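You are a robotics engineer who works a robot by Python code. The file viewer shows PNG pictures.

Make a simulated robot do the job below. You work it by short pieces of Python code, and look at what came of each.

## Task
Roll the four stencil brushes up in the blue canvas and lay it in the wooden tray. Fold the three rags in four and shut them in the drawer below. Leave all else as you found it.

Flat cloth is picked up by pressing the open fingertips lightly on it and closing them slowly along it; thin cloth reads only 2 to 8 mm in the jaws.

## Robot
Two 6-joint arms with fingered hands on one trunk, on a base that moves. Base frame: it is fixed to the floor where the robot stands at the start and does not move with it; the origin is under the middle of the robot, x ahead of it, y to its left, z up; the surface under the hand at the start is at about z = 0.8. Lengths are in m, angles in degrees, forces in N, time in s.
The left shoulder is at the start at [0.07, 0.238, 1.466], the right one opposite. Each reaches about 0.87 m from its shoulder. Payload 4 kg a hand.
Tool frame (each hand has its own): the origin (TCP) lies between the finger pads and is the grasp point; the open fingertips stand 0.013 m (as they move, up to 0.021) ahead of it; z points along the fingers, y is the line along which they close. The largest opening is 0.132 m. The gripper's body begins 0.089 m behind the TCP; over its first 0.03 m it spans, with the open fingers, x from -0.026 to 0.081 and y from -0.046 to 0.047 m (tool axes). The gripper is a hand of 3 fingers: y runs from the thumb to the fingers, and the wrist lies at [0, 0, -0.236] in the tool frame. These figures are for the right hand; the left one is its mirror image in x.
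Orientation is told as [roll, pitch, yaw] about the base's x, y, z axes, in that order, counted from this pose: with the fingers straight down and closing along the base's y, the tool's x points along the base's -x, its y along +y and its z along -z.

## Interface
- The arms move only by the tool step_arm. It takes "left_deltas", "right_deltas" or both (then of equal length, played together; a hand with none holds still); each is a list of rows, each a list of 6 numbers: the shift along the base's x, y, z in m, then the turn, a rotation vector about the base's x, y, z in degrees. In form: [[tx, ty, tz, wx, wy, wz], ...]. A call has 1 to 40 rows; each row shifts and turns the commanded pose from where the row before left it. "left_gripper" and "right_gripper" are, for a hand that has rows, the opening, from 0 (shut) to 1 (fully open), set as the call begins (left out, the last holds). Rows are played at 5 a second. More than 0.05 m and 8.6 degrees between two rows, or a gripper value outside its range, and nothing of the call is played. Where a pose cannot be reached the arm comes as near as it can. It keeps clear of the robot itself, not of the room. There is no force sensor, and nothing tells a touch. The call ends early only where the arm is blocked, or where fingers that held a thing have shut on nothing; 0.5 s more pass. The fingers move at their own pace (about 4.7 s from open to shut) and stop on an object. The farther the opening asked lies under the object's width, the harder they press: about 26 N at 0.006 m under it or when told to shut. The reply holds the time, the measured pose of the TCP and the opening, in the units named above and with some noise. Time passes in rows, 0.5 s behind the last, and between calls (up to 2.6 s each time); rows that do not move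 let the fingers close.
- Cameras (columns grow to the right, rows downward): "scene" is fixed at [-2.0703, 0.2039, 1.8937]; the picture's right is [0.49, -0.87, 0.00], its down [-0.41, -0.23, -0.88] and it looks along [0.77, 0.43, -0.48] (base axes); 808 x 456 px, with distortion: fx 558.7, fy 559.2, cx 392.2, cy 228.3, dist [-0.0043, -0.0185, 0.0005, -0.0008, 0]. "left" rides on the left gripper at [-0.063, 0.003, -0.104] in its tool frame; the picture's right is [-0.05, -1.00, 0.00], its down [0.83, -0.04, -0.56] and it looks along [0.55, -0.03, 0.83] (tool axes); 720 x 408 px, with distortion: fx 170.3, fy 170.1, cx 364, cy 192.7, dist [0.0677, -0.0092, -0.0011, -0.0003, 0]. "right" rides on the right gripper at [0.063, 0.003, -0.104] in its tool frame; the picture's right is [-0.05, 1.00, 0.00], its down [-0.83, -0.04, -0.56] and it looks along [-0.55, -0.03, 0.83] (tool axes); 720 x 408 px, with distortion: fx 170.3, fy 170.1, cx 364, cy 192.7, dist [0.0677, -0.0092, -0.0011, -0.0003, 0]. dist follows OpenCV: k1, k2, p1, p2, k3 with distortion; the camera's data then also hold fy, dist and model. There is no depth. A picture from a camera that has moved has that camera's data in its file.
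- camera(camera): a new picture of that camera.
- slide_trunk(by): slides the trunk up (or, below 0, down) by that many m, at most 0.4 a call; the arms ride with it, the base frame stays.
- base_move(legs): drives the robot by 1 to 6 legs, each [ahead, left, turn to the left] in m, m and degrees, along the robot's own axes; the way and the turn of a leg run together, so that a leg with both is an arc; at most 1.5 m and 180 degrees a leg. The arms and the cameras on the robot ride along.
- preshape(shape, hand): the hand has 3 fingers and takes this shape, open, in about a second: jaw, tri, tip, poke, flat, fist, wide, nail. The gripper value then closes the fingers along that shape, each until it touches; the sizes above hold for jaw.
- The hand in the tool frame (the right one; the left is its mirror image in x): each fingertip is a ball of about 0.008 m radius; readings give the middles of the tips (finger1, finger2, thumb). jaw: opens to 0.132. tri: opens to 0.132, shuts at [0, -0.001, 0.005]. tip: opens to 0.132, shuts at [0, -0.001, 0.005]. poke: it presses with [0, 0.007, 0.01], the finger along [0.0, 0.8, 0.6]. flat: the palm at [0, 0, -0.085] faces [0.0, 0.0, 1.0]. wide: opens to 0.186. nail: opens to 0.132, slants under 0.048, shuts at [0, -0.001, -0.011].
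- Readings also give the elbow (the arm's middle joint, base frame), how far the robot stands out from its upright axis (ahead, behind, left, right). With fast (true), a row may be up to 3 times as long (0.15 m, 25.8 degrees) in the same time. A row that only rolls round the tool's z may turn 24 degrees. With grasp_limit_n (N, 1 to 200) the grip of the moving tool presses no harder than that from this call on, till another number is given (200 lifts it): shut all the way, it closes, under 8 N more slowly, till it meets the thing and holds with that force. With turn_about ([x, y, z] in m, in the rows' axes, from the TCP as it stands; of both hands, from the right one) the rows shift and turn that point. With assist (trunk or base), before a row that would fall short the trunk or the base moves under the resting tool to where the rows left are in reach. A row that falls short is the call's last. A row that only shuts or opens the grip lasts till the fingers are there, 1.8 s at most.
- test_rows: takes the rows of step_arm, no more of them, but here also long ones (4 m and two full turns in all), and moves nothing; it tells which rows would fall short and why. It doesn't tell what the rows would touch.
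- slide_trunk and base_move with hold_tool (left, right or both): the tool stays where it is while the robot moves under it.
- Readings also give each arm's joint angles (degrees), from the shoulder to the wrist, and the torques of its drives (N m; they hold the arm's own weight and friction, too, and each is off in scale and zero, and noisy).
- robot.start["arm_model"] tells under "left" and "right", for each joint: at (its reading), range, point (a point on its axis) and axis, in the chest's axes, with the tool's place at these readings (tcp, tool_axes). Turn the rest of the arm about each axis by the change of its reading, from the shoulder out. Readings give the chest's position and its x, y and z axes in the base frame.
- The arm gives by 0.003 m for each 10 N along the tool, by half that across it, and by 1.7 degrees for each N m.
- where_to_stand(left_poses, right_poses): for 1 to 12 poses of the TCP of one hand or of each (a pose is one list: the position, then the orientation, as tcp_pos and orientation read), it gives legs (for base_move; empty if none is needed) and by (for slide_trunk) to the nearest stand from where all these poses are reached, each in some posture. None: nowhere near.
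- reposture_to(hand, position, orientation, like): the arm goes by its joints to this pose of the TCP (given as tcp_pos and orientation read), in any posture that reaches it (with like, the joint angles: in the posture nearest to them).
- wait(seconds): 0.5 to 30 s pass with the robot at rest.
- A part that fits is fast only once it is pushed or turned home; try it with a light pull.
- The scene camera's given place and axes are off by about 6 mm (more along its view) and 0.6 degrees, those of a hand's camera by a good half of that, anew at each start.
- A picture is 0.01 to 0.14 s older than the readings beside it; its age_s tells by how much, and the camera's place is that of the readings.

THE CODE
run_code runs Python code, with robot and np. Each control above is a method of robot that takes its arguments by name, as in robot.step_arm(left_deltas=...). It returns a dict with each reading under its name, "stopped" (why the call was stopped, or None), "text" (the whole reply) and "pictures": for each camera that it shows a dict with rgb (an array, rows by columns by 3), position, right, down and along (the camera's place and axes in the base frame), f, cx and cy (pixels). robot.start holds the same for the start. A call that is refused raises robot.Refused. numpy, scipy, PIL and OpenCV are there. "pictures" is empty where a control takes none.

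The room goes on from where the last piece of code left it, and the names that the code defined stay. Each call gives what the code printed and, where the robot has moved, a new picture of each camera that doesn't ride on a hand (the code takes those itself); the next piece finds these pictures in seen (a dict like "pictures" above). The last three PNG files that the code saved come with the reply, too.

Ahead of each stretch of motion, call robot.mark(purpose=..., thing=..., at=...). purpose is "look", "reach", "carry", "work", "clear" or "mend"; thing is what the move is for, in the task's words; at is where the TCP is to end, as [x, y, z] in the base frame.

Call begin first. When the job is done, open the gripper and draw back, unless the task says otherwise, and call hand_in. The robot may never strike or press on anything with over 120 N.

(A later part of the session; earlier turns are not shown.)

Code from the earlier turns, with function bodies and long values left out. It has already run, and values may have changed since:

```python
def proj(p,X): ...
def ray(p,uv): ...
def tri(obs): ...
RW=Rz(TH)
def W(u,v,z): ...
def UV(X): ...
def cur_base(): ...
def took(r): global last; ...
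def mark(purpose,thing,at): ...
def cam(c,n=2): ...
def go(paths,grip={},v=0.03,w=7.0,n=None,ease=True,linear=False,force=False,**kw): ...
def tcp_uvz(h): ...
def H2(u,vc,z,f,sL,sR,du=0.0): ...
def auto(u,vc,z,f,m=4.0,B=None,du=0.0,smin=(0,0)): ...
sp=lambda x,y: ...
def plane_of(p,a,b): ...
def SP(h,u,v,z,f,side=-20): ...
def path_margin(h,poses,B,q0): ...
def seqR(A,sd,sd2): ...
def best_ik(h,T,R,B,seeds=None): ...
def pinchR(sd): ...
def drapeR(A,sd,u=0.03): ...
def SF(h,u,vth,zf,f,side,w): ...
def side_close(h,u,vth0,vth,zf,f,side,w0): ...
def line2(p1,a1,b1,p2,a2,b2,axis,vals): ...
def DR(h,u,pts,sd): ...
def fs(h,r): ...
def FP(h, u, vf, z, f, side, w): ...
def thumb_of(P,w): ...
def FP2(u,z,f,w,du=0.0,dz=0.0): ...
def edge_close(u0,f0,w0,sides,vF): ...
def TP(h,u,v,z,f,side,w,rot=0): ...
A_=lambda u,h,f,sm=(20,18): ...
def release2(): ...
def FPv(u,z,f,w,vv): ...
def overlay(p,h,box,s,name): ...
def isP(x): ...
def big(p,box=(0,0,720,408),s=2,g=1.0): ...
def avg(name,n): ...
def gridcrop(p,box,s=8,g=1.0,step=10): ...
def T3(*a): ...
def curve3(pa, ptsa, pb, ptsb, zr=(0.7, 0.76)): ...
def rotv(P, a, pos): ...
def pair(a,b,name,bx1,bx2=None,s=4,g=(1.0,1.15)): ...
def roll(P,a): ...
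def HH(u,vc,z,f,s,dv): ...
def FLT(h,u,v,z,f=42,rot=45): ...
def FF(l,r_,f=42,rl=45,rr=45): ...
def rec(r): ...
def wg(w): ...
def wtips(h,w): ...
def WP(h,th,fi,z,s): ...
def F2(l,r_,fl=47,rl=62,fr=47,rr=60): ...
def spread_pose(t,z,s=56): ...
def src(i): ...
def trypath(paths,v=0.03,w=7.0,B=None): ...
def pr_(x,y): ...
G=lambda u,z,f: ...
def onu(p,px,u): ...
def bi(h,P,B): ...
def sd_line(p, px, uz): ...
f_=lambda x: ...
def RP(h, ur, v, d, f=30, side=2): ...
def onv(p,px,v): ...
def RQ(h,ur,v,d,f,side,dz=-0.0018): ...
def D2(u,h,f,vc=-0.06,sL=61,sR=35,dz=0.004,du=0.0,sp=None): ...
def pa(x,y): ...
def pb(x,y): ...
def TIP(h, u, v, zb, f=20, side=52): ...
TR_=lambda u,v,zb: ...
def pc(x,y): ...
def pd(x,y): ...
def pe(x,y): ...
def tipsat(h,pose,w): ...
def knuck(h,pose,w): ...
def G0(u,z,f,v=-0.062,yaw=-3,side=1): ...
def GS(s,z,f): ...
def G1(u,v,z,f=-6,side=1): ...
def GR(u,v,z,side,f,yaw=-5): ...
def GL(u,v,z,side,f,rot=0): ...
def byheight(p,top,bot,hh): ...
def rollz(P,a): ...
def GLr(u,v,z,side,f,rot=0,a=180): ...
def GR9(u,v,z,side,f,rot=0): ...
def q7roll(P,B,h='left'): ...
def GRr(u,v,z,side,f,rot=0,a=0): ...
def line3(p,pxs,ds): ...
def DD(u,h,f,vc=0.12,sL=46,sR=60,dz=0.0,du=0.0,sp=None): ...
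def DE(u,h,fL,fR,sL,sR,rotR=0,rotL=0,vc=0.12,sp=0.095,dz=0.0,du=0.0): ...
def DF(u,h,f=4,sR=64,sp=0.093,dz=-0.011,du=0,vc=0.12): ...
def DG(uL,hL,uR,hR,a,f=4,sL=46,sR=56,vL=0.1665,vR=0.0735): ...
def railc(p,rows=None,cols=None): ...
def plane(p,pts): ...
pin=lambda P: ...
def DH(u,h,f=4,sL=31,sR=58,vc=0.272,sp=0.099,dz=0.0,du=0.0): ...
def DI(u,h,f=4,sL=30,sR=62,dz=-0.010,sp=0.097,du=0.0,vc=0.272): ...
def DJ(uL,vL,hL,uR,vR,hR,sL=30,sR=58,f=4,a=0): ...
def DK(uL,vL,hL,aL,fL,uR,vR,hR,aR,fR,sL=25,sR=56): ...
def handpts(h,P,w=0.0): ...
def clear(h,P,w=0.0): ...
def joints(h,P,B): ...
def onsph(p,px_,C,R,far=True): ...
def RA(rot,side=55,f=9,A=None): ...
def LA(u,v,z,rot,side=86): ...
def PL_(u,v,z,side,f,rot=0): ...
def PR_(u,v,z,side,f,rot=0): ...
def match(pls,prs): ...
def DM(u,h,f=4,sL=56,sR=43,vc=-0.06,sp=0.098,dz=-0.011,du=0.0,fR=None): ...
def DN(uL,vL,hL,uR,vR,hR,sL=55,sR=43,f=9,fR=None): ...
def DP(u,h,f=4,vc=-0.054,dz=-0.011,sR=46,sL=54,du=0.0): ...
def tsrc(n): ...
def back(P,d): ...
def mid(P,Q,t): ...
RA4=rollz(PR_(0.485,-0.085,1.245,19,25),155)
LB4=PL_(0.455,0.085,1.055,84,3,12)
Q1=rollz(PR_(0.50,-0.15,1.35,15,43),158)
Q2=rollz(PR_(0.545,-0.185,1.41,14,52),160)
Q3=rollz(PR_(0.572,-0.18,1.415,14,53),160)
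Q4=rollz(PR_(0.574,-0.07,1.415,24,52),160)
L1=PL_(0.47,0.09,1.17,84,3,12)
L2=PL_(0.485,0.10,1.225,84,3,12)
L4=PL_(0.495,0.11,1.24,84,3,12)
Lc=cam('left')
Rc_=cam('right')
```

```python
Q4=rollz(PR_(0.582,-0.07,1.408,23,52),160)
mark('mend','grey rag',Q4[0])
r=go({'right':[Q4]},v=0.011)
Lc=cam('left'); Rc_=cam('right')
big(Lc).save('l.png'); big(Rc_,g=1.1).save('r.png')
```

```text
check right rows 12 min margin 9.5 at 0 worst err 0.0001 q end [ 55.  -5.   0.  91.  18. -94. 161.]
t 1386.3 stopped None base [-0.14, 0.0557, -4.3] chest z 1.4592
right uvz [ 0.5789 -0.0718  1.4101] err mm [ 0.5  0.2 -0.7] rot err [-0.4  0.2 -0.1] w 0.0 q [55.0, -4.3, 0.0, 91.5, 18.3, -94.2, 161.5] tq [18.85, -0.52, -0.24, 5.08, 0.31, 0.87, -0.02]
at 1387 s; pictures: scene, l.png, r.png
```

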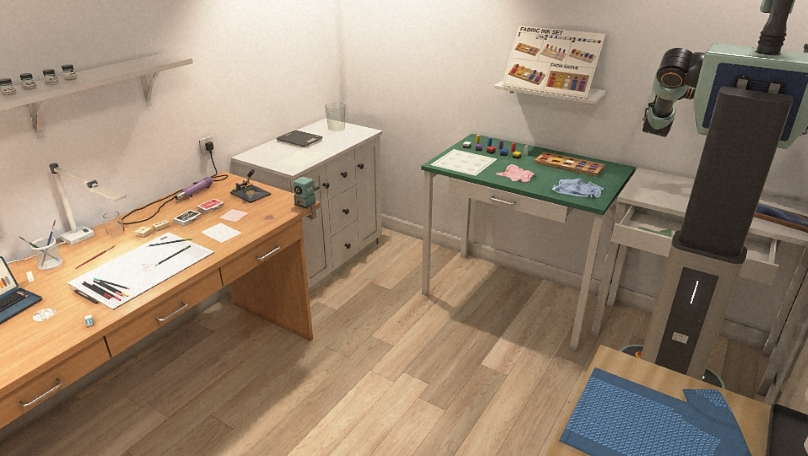

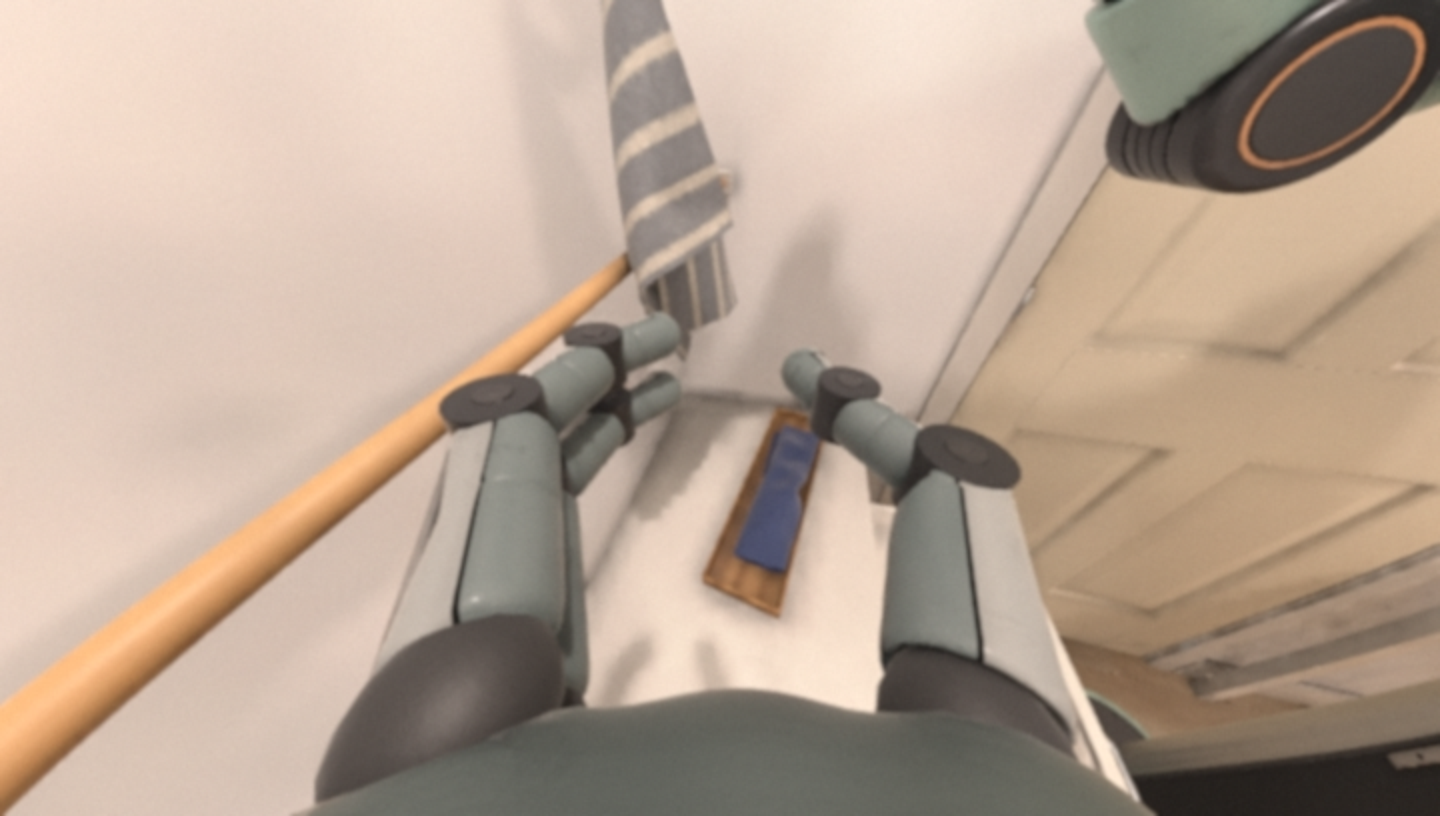

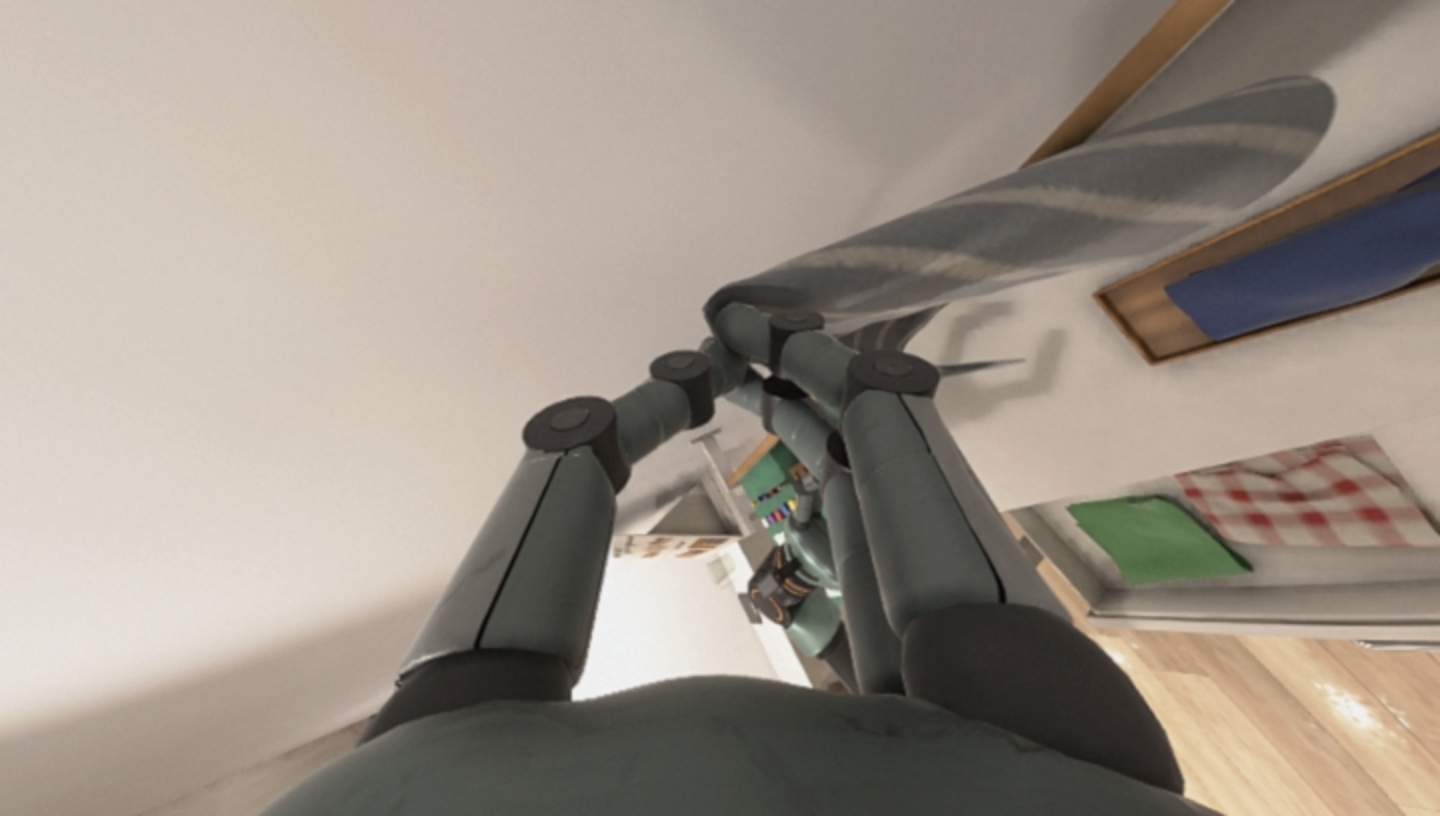

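```python
Lc=cam('left'); Rc_=cam('right')
gridcrop(Lc,(290,0,390,190),s=6,g=1.0,step=10).save('l.png')
gridcrop(Rc_,(400,130,540,210),s=9,g=1.4,step=10).save('r.png')
```

```text
at 1387 s; pictures: l.png, r.png
```

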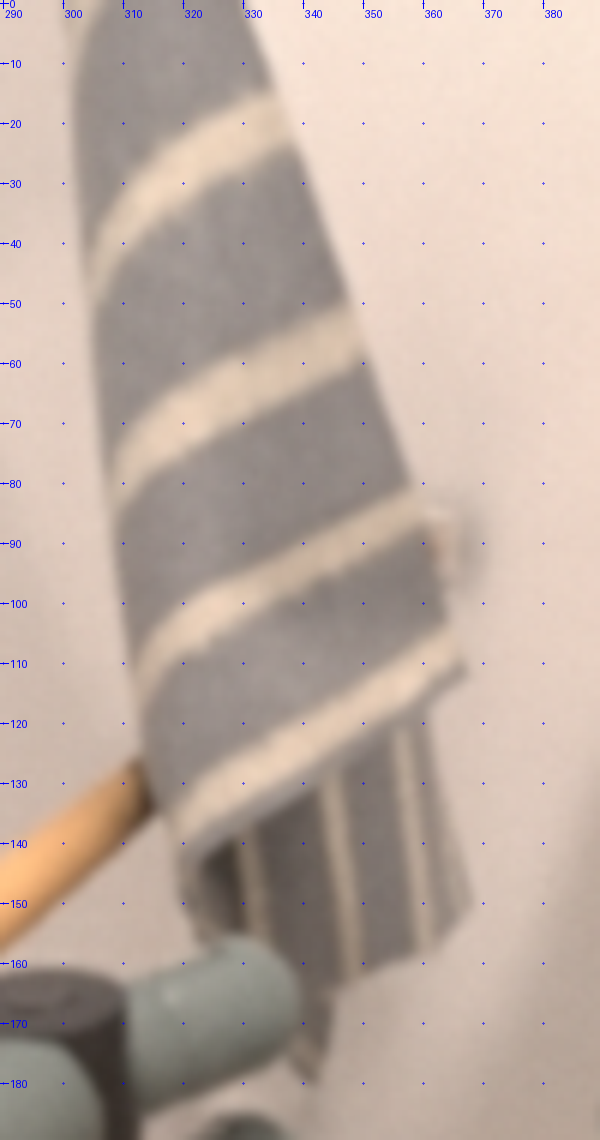

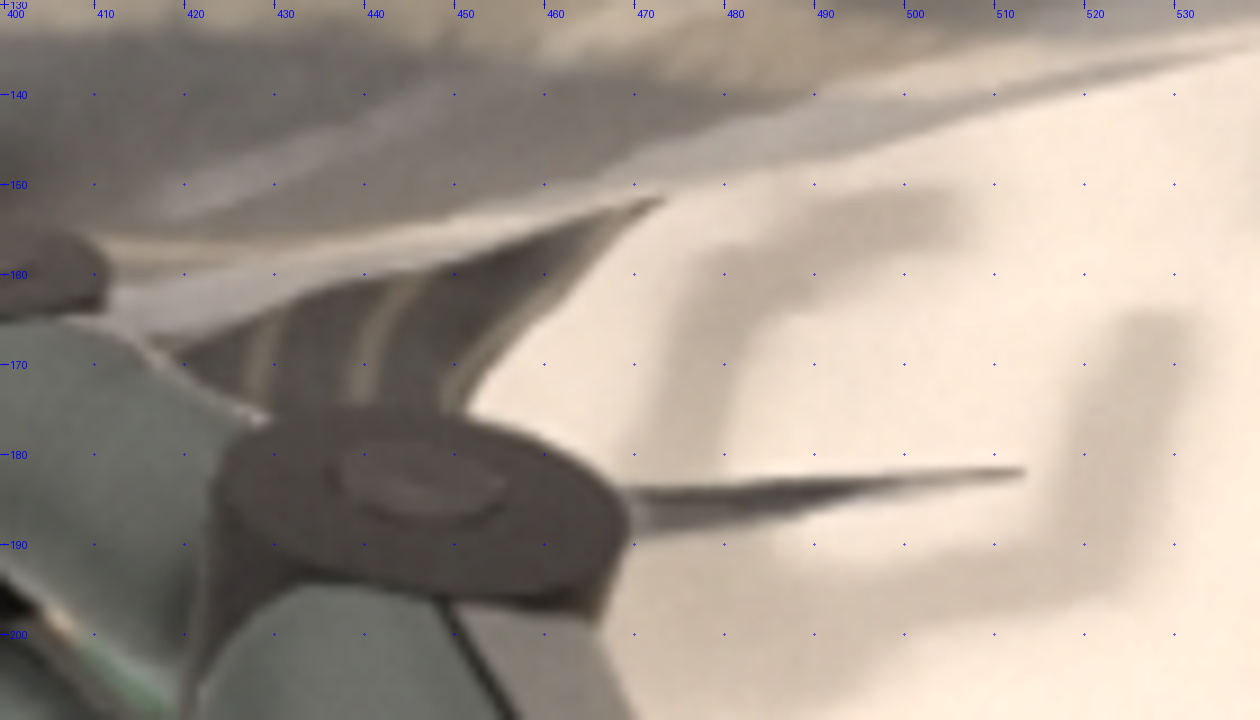

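```python
print('FL',T3((Lc,(367.5,111.5)),(Rc_,(513.5,182))))
n=np.cross(ray(Rc_,(513,182)),ray(Rc_,(470,186))); n/=np.linalg.norm(n); o=np.array(Rc_['position'])
print('normal',(n@RW).round(3))
def onpl(p,px,n,o):
    d=ray(p,px); c=np.array(p['position']); return UV(c+d*((o-c)@n)/(d@n))
for px in [(367.5,111.5),(355,120),(345,127),(335,134),(325,141),(359,84),(348,55),(336,20)]: print(px,onpl(Lc,px,n,o).round(4))
```

```text
FL (array([ 0.5269, -0.0627,  1.2436]), [[0.5, 0.0], [-0.7, -0.5]])
normal [ 0.846 -0.475 -0.242]
(367.5, 111.5) [ 0.5273 -0.061   1.2441]
(355, 120) [ 0.54   -0.0358  1.2389]
(345, 127) [ 0.5493 -0.0172  1.2348]
(335, 134) [ 0.5578 -0.      1.2309]
(325, 141) [0.5657 0.0158 1.2273]
(359, 84) [ 0.5387 -0.0578  1.2776]
(348, 55) [ 0.5503 -0.0519  1.3064]
(336, 20) [ 0.5605 -0.0478  1.3342]
at 1387 s; pictures: none, as the robot has not moved
```

```python
B=cur_base()
def LU(X,el,az,roll):
    # left hand, pinch point X (room), fingers at elevation el, azimuth az; roll 0 = camera up
    P=PL_(X[0],X[1],X[2],90+el,0,az+90); return rollz(P,roll)
for X in [(0.475,-0.02,1.30),(0.475,0.02,1.30),(0.44,0.02,1.28)]:
  for el,az in [(50,-90),(55,-75),(60,-90),(60,-70),(65,-80)]:
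    P=LU(X,el,az,0); j=joints('left',P,B)
    print(X,el,az,(P[1][:,2]@RW).round(2),j and (j[0],j[1]))
for v,side in ((-0.02,30),(0.0,35),(0.02,40),(0.04,45)):
    for u,z,f in ((0.53,1.47,57),(0.50,1.45,52)):
        print(v,side,u,z,f,joints('right',rollz(PR_(u,v,z,side,f),155),B))
```

```text
(0.475, -0.02, 1.3) 50 -90 [-0.   -0.64  0.77] None
(0.475, -0.02, 1.3) 55 -75 [ 0.15 -0.55  0.82] None
(0.475, -0.02, 1.3) 60 -90 [ 0.   -0.5   0.87] None
(0.475, -0.02, 1.3) 60 -70 [ 0.17 -0.47  0.87] None
(0.475, -0.02, 1.3) 65 -80 [ 0.07 -0.42  0.91] None
(0.475, 0.02, 1.3) 50 -90 [-0.   -0.64  0.77] None
(0.475, 0.02, 1.3) 55 -75 [ 0.15 -0.55  0.82] (np.float64(5.3), [46, -12, 0, 18, 140, -96, -36])
(0.475, 0.02, 1.3) 60 -90 [ 0.   -0.5   0.87] None
(0.475, 0.02, 1.3) 60 -70 [ 0.17 -0.47  0.87] None
(0.475, 0.02, 1.3) 65 -80 [ 0.07 -0.42  0.91] None
(0.44, 0.02, 1.28) 50 -90 [-0.   -0.64  0.77] (np.float64(7.5), [47, -10, 0, 15, 132, -104, -26])
(0.44, 0.02, 1.28) 55 -75 [ 0.15 -0.55  0.82] (np.float64(1.1), [33, -13, 0, 37, 138, -92, -31])
(0.44, 0.02, 1.28) 60 -90 [ 0.   -0.5   0.87] None
(0.44, 0.02, 1.28) 60 -70 [ 0.17 -0.47  0.87] (np.float64(0.1), [35, -14, 0, 31, 143, -95, -39])
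(0.44, 0.02, 1.28) 65 -80 [ 0.07 -0.42  0.91] None
-0.02 30 0.53 1.47 57 (np.float64(10.5), [55, -11, 0, 102, 20, -100, 158], np.float64(-0.193), np.float64(-0.113))
-0.02 30 0.5 1.45 52 (np.float64(8.5), [53, -12, 0, 107, 19, -107, 161], np.float64(-0.193), np.float64(-0.113))
0.0 35 0.53 1.47 57 (np.float64(10.4), [55, -11, 0, 100, 25, -97, 158], np.float64(-0.193), np.float64(-0.107))
0.0 35 0.5 1.45 52 (np.float64(9.3), [52, -12, 0, 105, 24, -104, 161], np.float64(-0.193), np.float64(-0.107))
0.02 40 0.53 1.47 57 (np.float64(10.2), [55, -11, 0, 97, 29, -95, 157], np.float64(-0.193), np.float64(-0.1))
0.02 40 0.5 1.45 52 (np.float64(9.1), [52, -12, 0, 103, 29, -101, 161], np.float64(-0.193), np.float64(-0.1))
0.04 45 0.53 1.47 57 (np.float64(9.9), [55, -11, 0, 95, 34, -93, 156], np.float64(-0.193), np.float64(-0.092))
0.04 45 0.5 1.45 52 (np.float64(8.7), [52, -12, 0, 100, 33, -99, 161], np.float64(-0.193), np.float64(-0.092))
at 1387 s; pictures: none, as the robot has not moved
```

```python
for z in (1.17,1.22):
  for u in (0.46,0.52):
    for side,f in ((0,0),(0,10),(-15,5),(-25,0),(-25,10),(-35,5)):
        s=''
        for v in (-0.06,-0.10,-0.14):
            j=joints('right',PR_(u,v,z,side,f),B); s+=' | '+(f'{j[0]:.0f} {j[1]}' if j else '-')
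        print(z,u,side,f,s)
for z in (1.0,1.05):
  for u in (0.44,0.5):
    for side,rot in ((84,0),(84,25),(70,0),(70,25)):
        s=''
        for v in (-0.02,-0.06,-0.10):
            j=joints('left',PL_(u,v,z,side,0,rot),B); s+=' | '+(f'{j[0]:.0f} {j[1]}' if j else '-')
        print('L',z,u,side,rot,s)
```

```text
1.17 0.46 0 0  | - | - | -
1.17 0.46 0 10  | -2 [40, -20, 0, 85, -19, -115, 2] | - | -
1.17 0.46 -15 5  | - | - | -
1.17 0.46 -25 0  | - | - | -
1.17 0.46 -25 10  | - | - | -4 [39, -23, 0, 81, -48, -110, -6]
1.17 0.46 -35 5  | - | - | -
1.17 0.52 0 0  | 7 [62, -14, 0, 46, -7, -108, 10] | 4 [60, -10, 0, 50, -5, -110, 7] | 3 [59, -6, 0, 52, -3, -112, 4]
1.17 0.52 0 10  | 5 [51, -16, 0, 65, -13, -107, 7] | 6 [50, -11, 0, 68, -9, -109, 5] | 5 [50, -7, 0, 70, -5, -110, 2]
1.17 0.52 -15 5  | 0 [60, -20, 0, 47, -27, -106, 10] | 4 [57, -17, 0, 53, -26, -108, 6] | 6 [55, -13, 0, 57, -24, -109, 2]
1.17 0.52 -25 0  | - | 2 [66, -19, 0, 32, -32, -105, 11] | 6 [62, -16, 0, 41, -33, -108, 5]
1.17 0.52 -25 10  | - | -1 [53, -22, 0, 55, -41, -104, 7] | 3 [51, -18, 0, 60, -39, -105, 3]
1.17 0.52 -35 5  | - | -2 [63, -23, 0, 33, -46, -103, 14] | 1 [58, -20, 0, 43, -47, -105, 7]
1.22 0.46 0 0  | - | - | -
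1.22 0.46 0 10  | - | - | -
1.22 0.46 -15 5  | - | - | -
1.22 0.46 -25 0  | - | - | -
1.22 0.46 -25 10  | - | - | -
1.22 0.46 -35 5  | - | - | -
1.22 0.52 0 0  | 1 [66, -14, 0, 47, -6, -114, 10] | - | -
1.22 0.52 0 10  | 2 [56, -16, 0, 66, -12, -113, 7] | 1 [55, -12, 0, 69, -9, -114, 5] | -
1.22 0.52 -15 5  | 0 [64, -21, 0, 48, -27, -112, 9] | 2 [61, -17, 0, 54, -26, -113, 4] | 0 [59, -13, 0, 59, -25, -115, 1]
1.22 0.52 -25 0  | -1 [79, -22, 0, 17, -28, -105, 16] | 2 [69, -19, 0, 35, -33, -111, 8] | 2 [65, -16, 0, 44, -34, -113, 2]
1.22 0.52 -25 10  | - | -1 [57, -22, 0, 57, -41, -110, 4] | 3 [55, -18, 0, 62, -40, -110, 0]
1.22 0.52 -35 5  | - | - | 1 [61, -20, 0, 47, -48, -110, 3]
L 1.0 0.44 84 0  | - | - | -
L 1.0 0.44 84 25  | 1 [19, -9, 0, 49, 87, -59, -22] | -3 [21, -13, 0, 45, 86, -56, -25] | -6 [24, -16, 0, 38, 87, -52, -29]
L 1.0 0.44 70 0  | - | - | -
L 1.0 0.44 70 25  | -2 [15, -12, 0, 64, 61, -59, 1] | -6 [17, -16, 0, 61, 58, -55, 0] | -10 [18, -20, 0, 56, 56, -52, -2]
L 1.0 0.5 84 0  | - | - | -
L 1.0 0.5 84 25  | - | - | -
L 1.0 0.5 70 0  | - | - | -
L 1.0 0.5 70 25  | 4 [31, -10, 0, 42, 69, -54, -7] | 0 [33, -13, 0, 36, 68, -50, -9] | -1 [38, -17, 0, 26, 71, -45, -14]
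L 1.05 0.44 84 0  | - | - | -
L 1.05 0.44 84 25  | -1 [14, -10, 0, 65, 79, -60, -9] | -5 [15, -15, 0, 62, 76, -57, -10] | -9 [17, -19, 0, 57, 74, -54, -13]
L 1.05 0.44 70 0  | 7 [36, -8, 0, 43, 65, -81, -8] | 4 [38, -11, 0, 39, 63, -77, -9] | 1 [41, -15, 0, 32, 62, -73, -11]
L 1.05 0.44 70 25  | -4 [13, -13, 0, 76, 55, -64, 10] | -8 [14, -18, 0, 73, 51, -61, 9] | -13 [16, -22, 0, 69, 47, -58, 8]
L 1.05 0.5 84 0  | - | - | -
L 1.05 0.5 84 25  | 4 [29, -9, 0, 43, 86, -58, -17] | 1 [31, -12, 0, 38, 86, -55, -20] | -1 [36, -16, 0, 29, 88, -51, -25]
L 1.05 0.5 70 0  | - | - | -
L 1.05 0.5 70 25  | 1 [26, -11, 0, 57, 60, -59, 6] | -3 [28, -15, 0, 54, 57, -56, 5] | -6 [30, -19, 0, 48, 56, -52, 4]
at 1387 s; pictures: none, as the robot has not moved
```

```python
for z in (1.32,1.38):
  for u in (0.42,0.46):
    for el,az in [(55,-90),(55,-75),(65,-90),(65,-70),(75,-80)]:
        s=''
        for v in (0.02,0.06,0.10):
            j=joints('left',LU((u,v,z),el,az,0),B); s+=' | '+(f'{j[0]:.0f} {j[1]}' if j else '-')
        print(z,u,el,az,s)
for z,f in ((1.49,58),(1.55,66)):
  for u in (0.46,0.50):
    s=''
    for v,side in ((0.03,40),(0.07,50),(0.11,60)):
        j=joints('right',rollz(PR_(u,v,z,side,f),155),B); s+=' | '+(f'{j[0]:.0f} {j[1]}' if j else '-')
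    print('R',z,f,u,s)
```

```text
1.32 0.42 55 -90  | 1 [33, -13, 0, 45, 135, -94, -14] | 4 [31, -9, 0, 49, 137, -94, -10] | 8 [30, -5, 0, 51, 141, -95, -7]
1.32 0.42 55 -75  | -4 [23, -15, 0, 59, 134, -83, -22] | -0 [22, -10, 0, 62, 137, -83, -19] | 4 [21, -6, 0, 64, 141, -83, -17]
1.32 0.42 65 -90  | 0 [39, -15, 0, 30, 143, -102, -21] | 2 [35, -12, 0, 38, 145, -101, -16] | 6 [33, -8, 0, 42, 148, -101, -12]
1.32 0.42 65 -70  | -6 [27, -18, 0, 48, 143, -89, -34] | -3 [25, -14, 0, 53, 145, -89, -30] | 1 [23, -10, 0, 57, 149, -88, -27]
1.32 0.42 75 -80  | - | -0 [37, -15, 0, 30, 153, -105, -29] | 2 [33, -12, 0, 38, 155, -103, -24]
1.32 0.46 55 -90  | - | 10 [47, -8, 0, 21, 139, -103, -19] | 12 [44, -4, 0, 27, 141, -103, -14]
1.32 0.46 55 -75  | 1 [34, -13, 0, 43, 138, -87, -27] | 4 [32, -9, 0, 47, 140, -87, -23] | 8 [31, -5, 0, 49, 143, -87, -20]
1.32 0.46 65 -90  | - | - | -
1.32 0.46 65 -70  | 1 [43, -15, 0, 22, 147, -98, -41] | 3 [37, -12, 0, 33, 148, -95, -35] | 6 [35, -9, 0, 39, 151, -94, -31]
1.32 0.46 75 -80  | - | - | -
1.38 0.42 55 -90  | -2 [30, -14, 0, 61, 133, -85, -5] | 2 [29, -10, 0, 64, 136, -85, -2] | 7 [28, -5, 0, 66, 140, -86, 0]
1.38 0.42 55 -75  | -7 [22, -17, 0, 72, 131, -75, -14] | -2 [21, -12, 0, 75, 135, -75, -12] | 3 [21, -7, 0, 76, 139, -75, -10]
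1.38 0.42 65 -90  | -4 [32, -17, 0, 52, 141, -90, -12] | -0 [30, -13, 0, 56, 144, -89, -8] | 3 [29, -9, 0, 60, 147, -89, -5]
1.38 0.42 65 -70  | -9 [24, -20, 0, 64, 140, -79, -27] | -6 [22, -16, 0, 68, 143, -79, -23] | -1 [21, -11, 0, 71, 146, -78, -21]
1.38 0.42 75 -80  | -7 [33, -21, 0, 46, 149, -93, -26] | -5 [30, -17, 0, 53, 151, -91, -21] | -1 [28, -14, 0, 57, 154, -90, -18]
1.38 0.46 55 -90  | 3 [40, -13, 0, 43, 136, -89, -11] | 7 [39, -9, 0, 47, 138, -90, -7] | 10 [38, -5, 0, 50, 141, -90, -4]
1.38 0.46 55 -75  | -1 [31, -15, 0, 59, 135, -77, -19] | 2 [30, -10, 0, 62, 137, -77, -15] | 7 [29, -6, 0, 64, 141, -78, -13]
1.38 0.46 65 -90  | 2 [46, -15, 0, 28, 145, -97, -18] | 4 [42, -12, 0, 37, 146, -95, -13] | 8 [40, -8, 0, 41, 149, -95, -9]
1.38 0.46 65 -70  | -4 [34, -18, 0, 49, 144, -83, -31] | -0 [32, -14, 0, 54, 146, -82, -27] | 3 [30, -10, 0, 57, 149, -82, -24]
1.38 0.46 75 -80  | - | 1 [43, -15, 0, 30, 155, -98, -26] | 4 [40, -12, 0, 38, 157, -96, -22]
R 1.49 58 0.46  | 4 [52, -17, 0, 113, 24, -106, 160] | 3 [51, -18, 0, 108, 33, -100, 159] | 2 [51, -19, 0, 101, 41, -95, 156]
R 1.49 58 0.5  | 7 [55, -14, 0, 104, 26, -100, 159] | 6 [55, -15, 0, 98, 35, -95, 157] | 5 [55, -16, 0, 91, 44, -89, 153]
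R 1.55 66 0.46  | 4 [58, -17, 0, 112, 24, -104, 158] | 3 [57, -18, 0, 107, 33, -99, 157] | 2 [57, -19, 0, 100, 42, -93, 154]
R 1.55 66 0.5  | 7 [60, -14, 0, 103, 26, -98, 157] | 6 [60, -15, 0, 98, 35, -93, 155] | 5 [61, -16, 0, 90, 45, -88, 151]
at 1387 s; pictures: none, as the robot has not moved
```

```python
Q5=rollz(PR_(0.53,0.0,1.47,36,57),158); Q6=rollz(PR_(0.49,0.085,1.54,53,64),156)
L5=PL_(0.47,0.19,1.30,88,0,10); L6=PL_(0.44,0.25,1.37,95,0,8)
for P in (Q5,Q6): print(joints('right',P,B))
for P in (L5,L6): print(joints('left',P,B))
mark('mend','grey rag',Q6[0])
r=go({'right':[Q5,Q6],'left':[L5,L6]},v=0.022)
r=took(robot.wait(seconds=4))
Lc=cam('left'); Rc_=cam('right')
big(Lc).save('l.png'); big(Rc_,g=1.1).save('r.png')
```

```text
(np.float64(10.9), [55, -10, 0, 99, 26, -97, 161], np.float64(-0.193), np.float64(-0.11))
(np.float64(4.9), [59, -16, 0, 98, 37, -93, 157], np.float64(-0.193), np.float64(-0.064))
(np.float64(28.6), [35, 20, 0, 74, 104, -86, 20], np.float64(0.213), np.float64(0.428))
(np.float64(28.3), [34, 30, 0, 78, 120, -87, 23], np.float64(0.213), np.float64(0.488))
check right rows 13 min margin 4.9 at 12 worst err 0.0001 q end [ 59. -16.   0.  98.  37. -93. 157.]
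check left rows 13 min margin 22.7 at 0 worst err 0.0000 q end [ 34.  30.   0.  78. 120. -87.  23.]
t 1391.2 stopped None base [-0.14, 0.0557, -4.3] chest z 1.4592
right uvz [0.4876 0.0803 1.5408] err mm [ 0.3 -0.7 -0.5] rot err [-0.1  0.1 -0. ] w 0.0 q [59.1, -15.1, 0.0, 98.2, 37.8, -93.6, 157.1] tq [17.81, -1.43, -0.27, 3.64, 0.43, 0.99, 0.01]
left uvz [0.4395 0.2532 1.3698] err mm [ 0.1 -1.8  0.2] rot err [-0.1  0.3  0.1] w 0.0356 q [34.5, 28.9, 0.0, 78.7, 119.7, -86.1, 24.3] tq [13.74, 6.61, 0.37, 4.75, 0.86, 0.31, 0.09]
at 1396 s; pictures: scene, l.png, r.png
```

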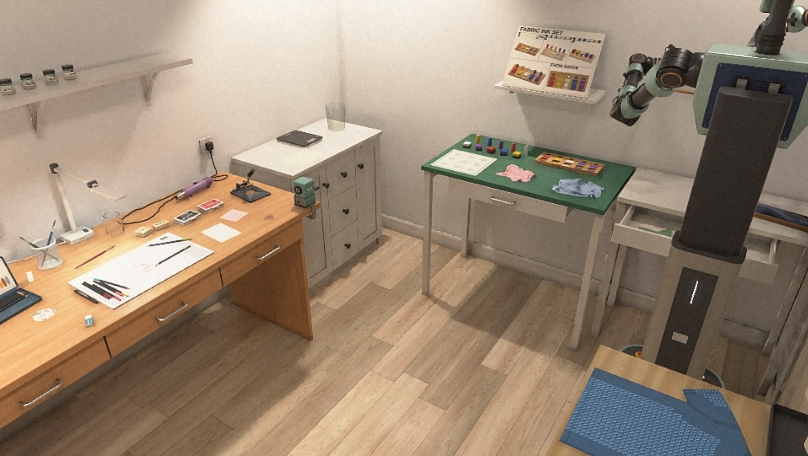

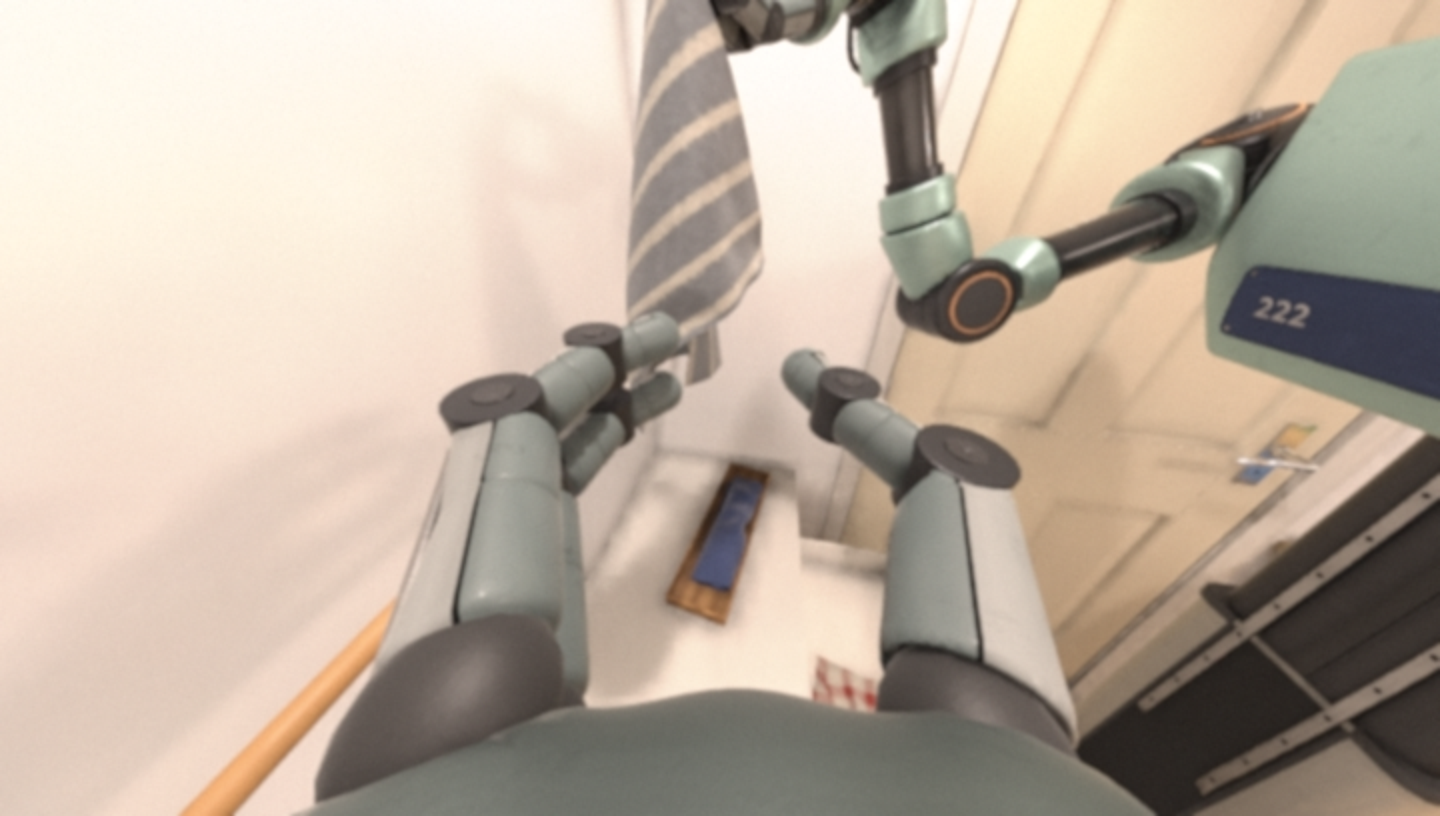

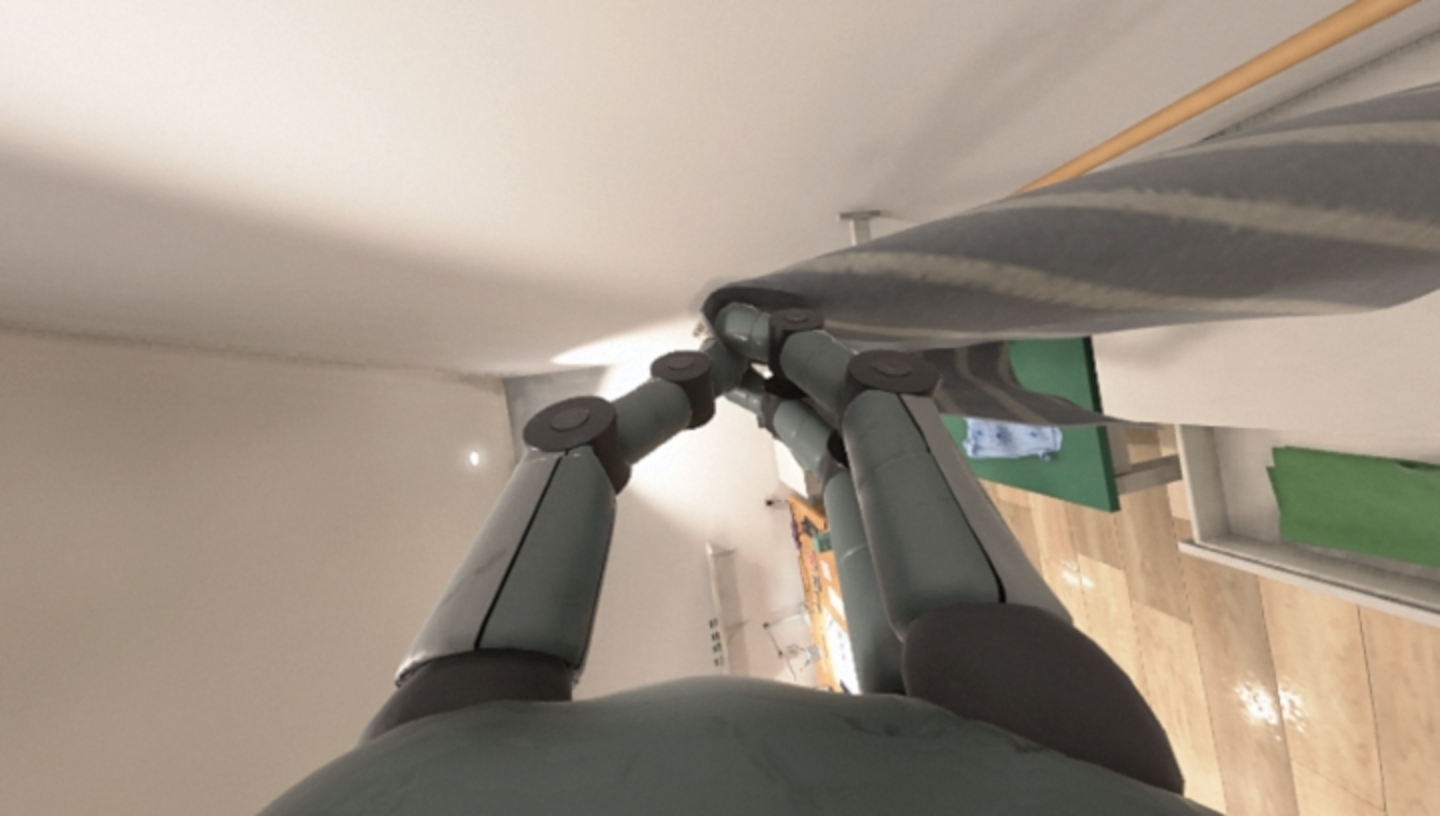

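```python
Lc=cam('left'); Rc_=cam('right')
gridcrop(Lc,(300,30,410,210),s=6,g=1.0,step=10).save('l.png')
gridcrop(Rc_,(460,150,610,240),s=9,g=1.4,step=10).save('r.png')
```

```text
at 1396 s; pictures: l.png, r.png
```

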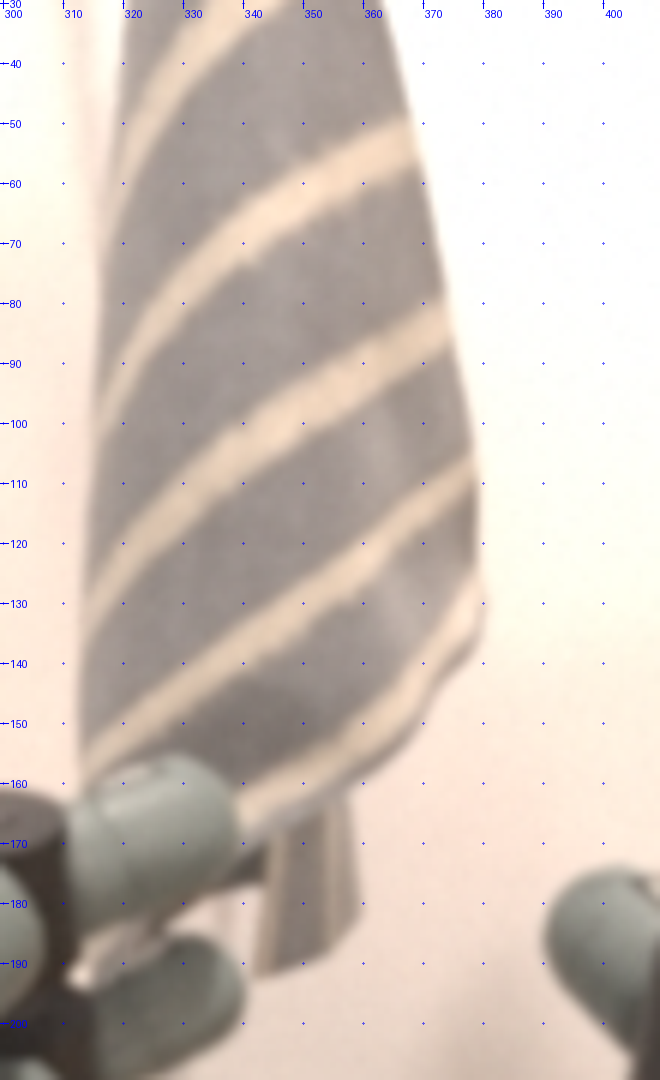

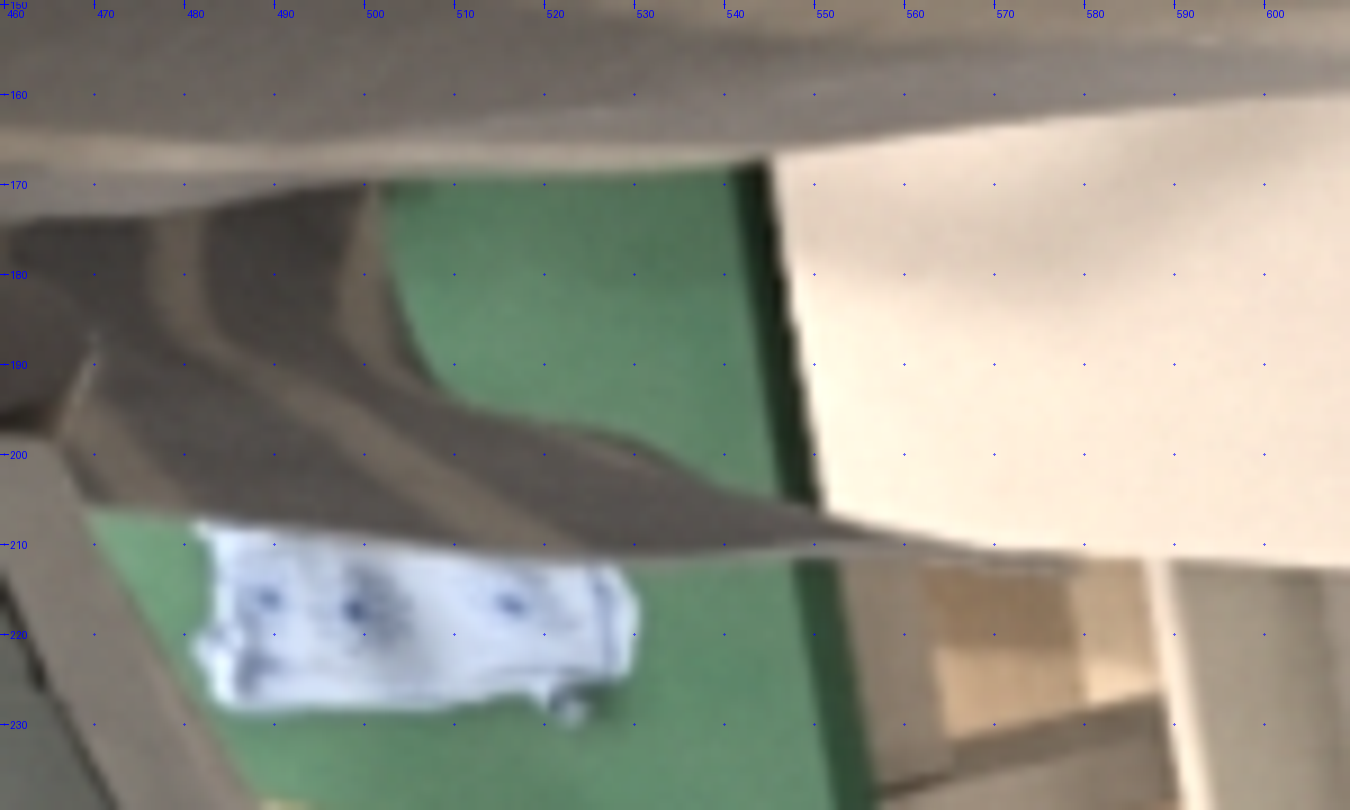

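```python
def match(pa,a,pb,poly):
    poly=np.array(poly,float); best=None
    for i in range(len(poly)-1):
        for t in np.linspace(0,1,30):
            b=poly[i]*(1-t)+poly[i+1]*t; X,e=tri([(pa,a),(pb,tuple(b))]); s=np.abs(e).sum()
            if best is None or s<best[0]: best=(s,UV(X).round(4),b.round(1))
    return best
print('FL',T3((Lc,(380.5,130)),(Rc_,(579,212))))
print('s2',T3((Lc,(378.5,107)),(Rc_,(519,211.5))),'s3',T3((Lc,(374,83)),(Rc_,(474,206.5))))
edge=[(579,212),(560,209),(540,204),(528,198),(511,194),(505,187),(501,170)]
for a in [(378,138),(372,146),(367,154),(358,161),(348,167),(340,171)]: print(a,match(Lc,a,Rc_,edge))
```

```text
FL (array([0.4403, 0.0636, 1.381 ]), [[-0.2, 0.0], [0.1, 0.5]])
s2 (array([0.4454, 0.0788, 1.4141]), [[0.1, -0.0], [-0.0, -0.1]]) s3 (array([0.4532, 0.0929, 1.4413]), [[0.1, -0.0], [-0.0, -0.1]])
(378, 138) (np.float64(0.0), array([0.4417, 0.0838, 1.3722]), array([552.4, 207.1]))
(372, 146) (np.float64(0.0), array([0.4483, 0.106 , 1.3644]), array([528.4, 198.2]))
(367, 154) (np.float64(0.1), array([0.4527, 0.1271, 1.3579]), array([510.6, 193.5]))
(358, 161) (np.float64(0.2), array([0.4634, 0.1384, 1.3504]), array([504.3, 184.1]))
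(348, 167) (np.float64(0.2), array([0.4753, 0.1455, 1.343 ]), array([502.1, 174.7]))
(340, 171) (np.float64(3.7), array([0.4832, 0.1507, 1.338 ]), array([501., 170.]))
at 1396 s; pictures: none, as the robot has not moved
```

```python
FL=np.array([0.4403,0.0636,1.381]); eS=np.array([0.12,0.92,-0.37]); eH=np.array([0.15,0.41,0.90])
Xp=FL+0.016*eS+0.018*eH; print(Xp)
for dX in ((0,0,0),(0.015,0.02,0)):
  for el,az in ((62,-90),(66,-90),(70,-90),(74,-90),(70,-96),(70,-84)):
    P=LU(Xp+dX,el,az,150); j=joints('left',P,B); j2=joints('left',back(P,0.05),B)
    print(dX,el,az,j and (j[0],j[1]),j2 and (j2[0],j2[1]))
print(joints('right',rollz(PR_(0.505,0.105,1.54,57,65),156),B))
```

```text
[0.4449 0.0857 1.3913]
(0, 0, 0) 62 -90 (np.float64(5.3), [35, -9, 0, 53, 145, -89, -155]) (np.float64(8.8), [37, -6, 0, 42, 147, -97, -159])
(0, 0, 0) 66 -90 (np.float64(4.1), [35, -10, 0, 50, 148, -91, -158]) (np.float64(7.7), [38, -8, 0, 38, 150, -100, -161])
(0, 0, 0) 70 -90 (np.float64(2.9), [36, -12, 0, 47, 151, -93, -159]) (np.float64(6.7), [40, -9, 0, 32, 152, -103, -164])
(0, 0, 0) 74 -90 (np.float64(1.9), [38, -13, 0, 44, 154, -95, -161]) (np.float64(5.8), [44, -11, 0, 24, 155, -108, -166])
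(0, 0, 0) 70 -96 (np.float64(4.0), [39, -12, 0, 43, 151, -96, -155]) (np.float64(5.0), [47, -9, 0, 20, 152, -110, -161])
(0, 0, 0) 70 -84 (np.float64(1.9), [34, -12, 0, 51, 150, -89, -164]) (np.float64(4.4), [36, -10, 0, 39, 152, -99, -168])
(0.015, 0.02, 0) 62 -90 (np.float64(8.7), [38, -7, 0, 48, 147, -91, -156]) (np.float64(12.3), [41, -4, 0, 34, 149, -101, -160])
(0.015, 0.02, 0) 66 -90 (np.float64(7.6), [39, -8, 0, 45, 150, -93, -158]) (np.float64(10.0), [44, -5, 0, 28, 151, -104, -162])
(0.015, 0.02, 0) 70 -90 (np.float64(6.4), [40, -9, 0, 41, 153, -95, -159]) (np.float64(5.4), [48, -7, 0, 18, 154, -110, -165])
(0.015, 0.02, 0) 74 -90 (np.float64(5.3), [41, -11, 0, 38, 156, -97, -161]) None
(0.015, 0.02, 0) 70 -96 (np.float64(7.4), [43, -9, 0, 36, 153, -99, -155]) None
(0.015, 0.02, 0) 70 -84 (np.float64(5.4), [37, -10, 0, 46, 153, -91, -164]) (np.float64(4.2), [41, -7, 0, 31, 154, -102, -168])
(np.float64(4.9), [60, -16, 0, 91, 41, -88, 153], np.float64(-0.193), np.float64(-0.051))
at 1396 s; pictures: none, as the robot has not moved
```

```python
PF=LU(Xp,68,-93,156)
W1=LU((0.415,0.21,1.335),36,-88,55); W2=LU((0.418,0.145,1.315),60,-92,120); W3=back(PF,0.052)
print([joints('left',P,B)[:2] for P in (W1,W2,W3,PF)])
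mark('reach','grey rag corner',PF[0])
r=go({'left':[W1,W2,W3]},grip={'left':0.032},v=0.02,w=8.0)
Lc=cam('left'); Rc_=cam('right')
big(Lc).save('l.png'); gridcrop(Rc_,(460,150,700,290),s=6,g=1.3,step=10).save('r.png')
print(proj(Lc,W(*FL)),proj(Lc,W(*Xp)))
```

```text
[(np.float64(24.3), [27, 15, 0, 67, 140, -90, -49]), (np.float64(11.7), [31, -2, 0, 46, 148, -101, -126]), (np.float64(5.0), [42, -8, 0, 29, 151, -105, -167]), (np.float64(4.0), [37, -11, 0, 47, 149, -93, -162])]
check left rows 23 min margin 5.0 at 22 worst err 0.0001 q end [  42.   -8.    0.   29.  151. -105. -167.]
t 1401.4 stopped None base [-0.14, 0.0557, -4.3] chest z 1.4592
left uvz [0.4465 0.1064 1.3381] err mm [ 0.4 -0.6 -0.3] rot err [-0.1 -0.1 -0.2] w 0.0342 q [42.6, -8.6, 0.0, 29.0, 150.6, -105.1, -167.2] tq [15.55, -2.37, 0.36, 5.06, 0.39, -0.07, 0.14]
[374.5608 132.7277] [365.3753 157.2491]
at 1402 s; pictures: scene, l.png, r.png
```

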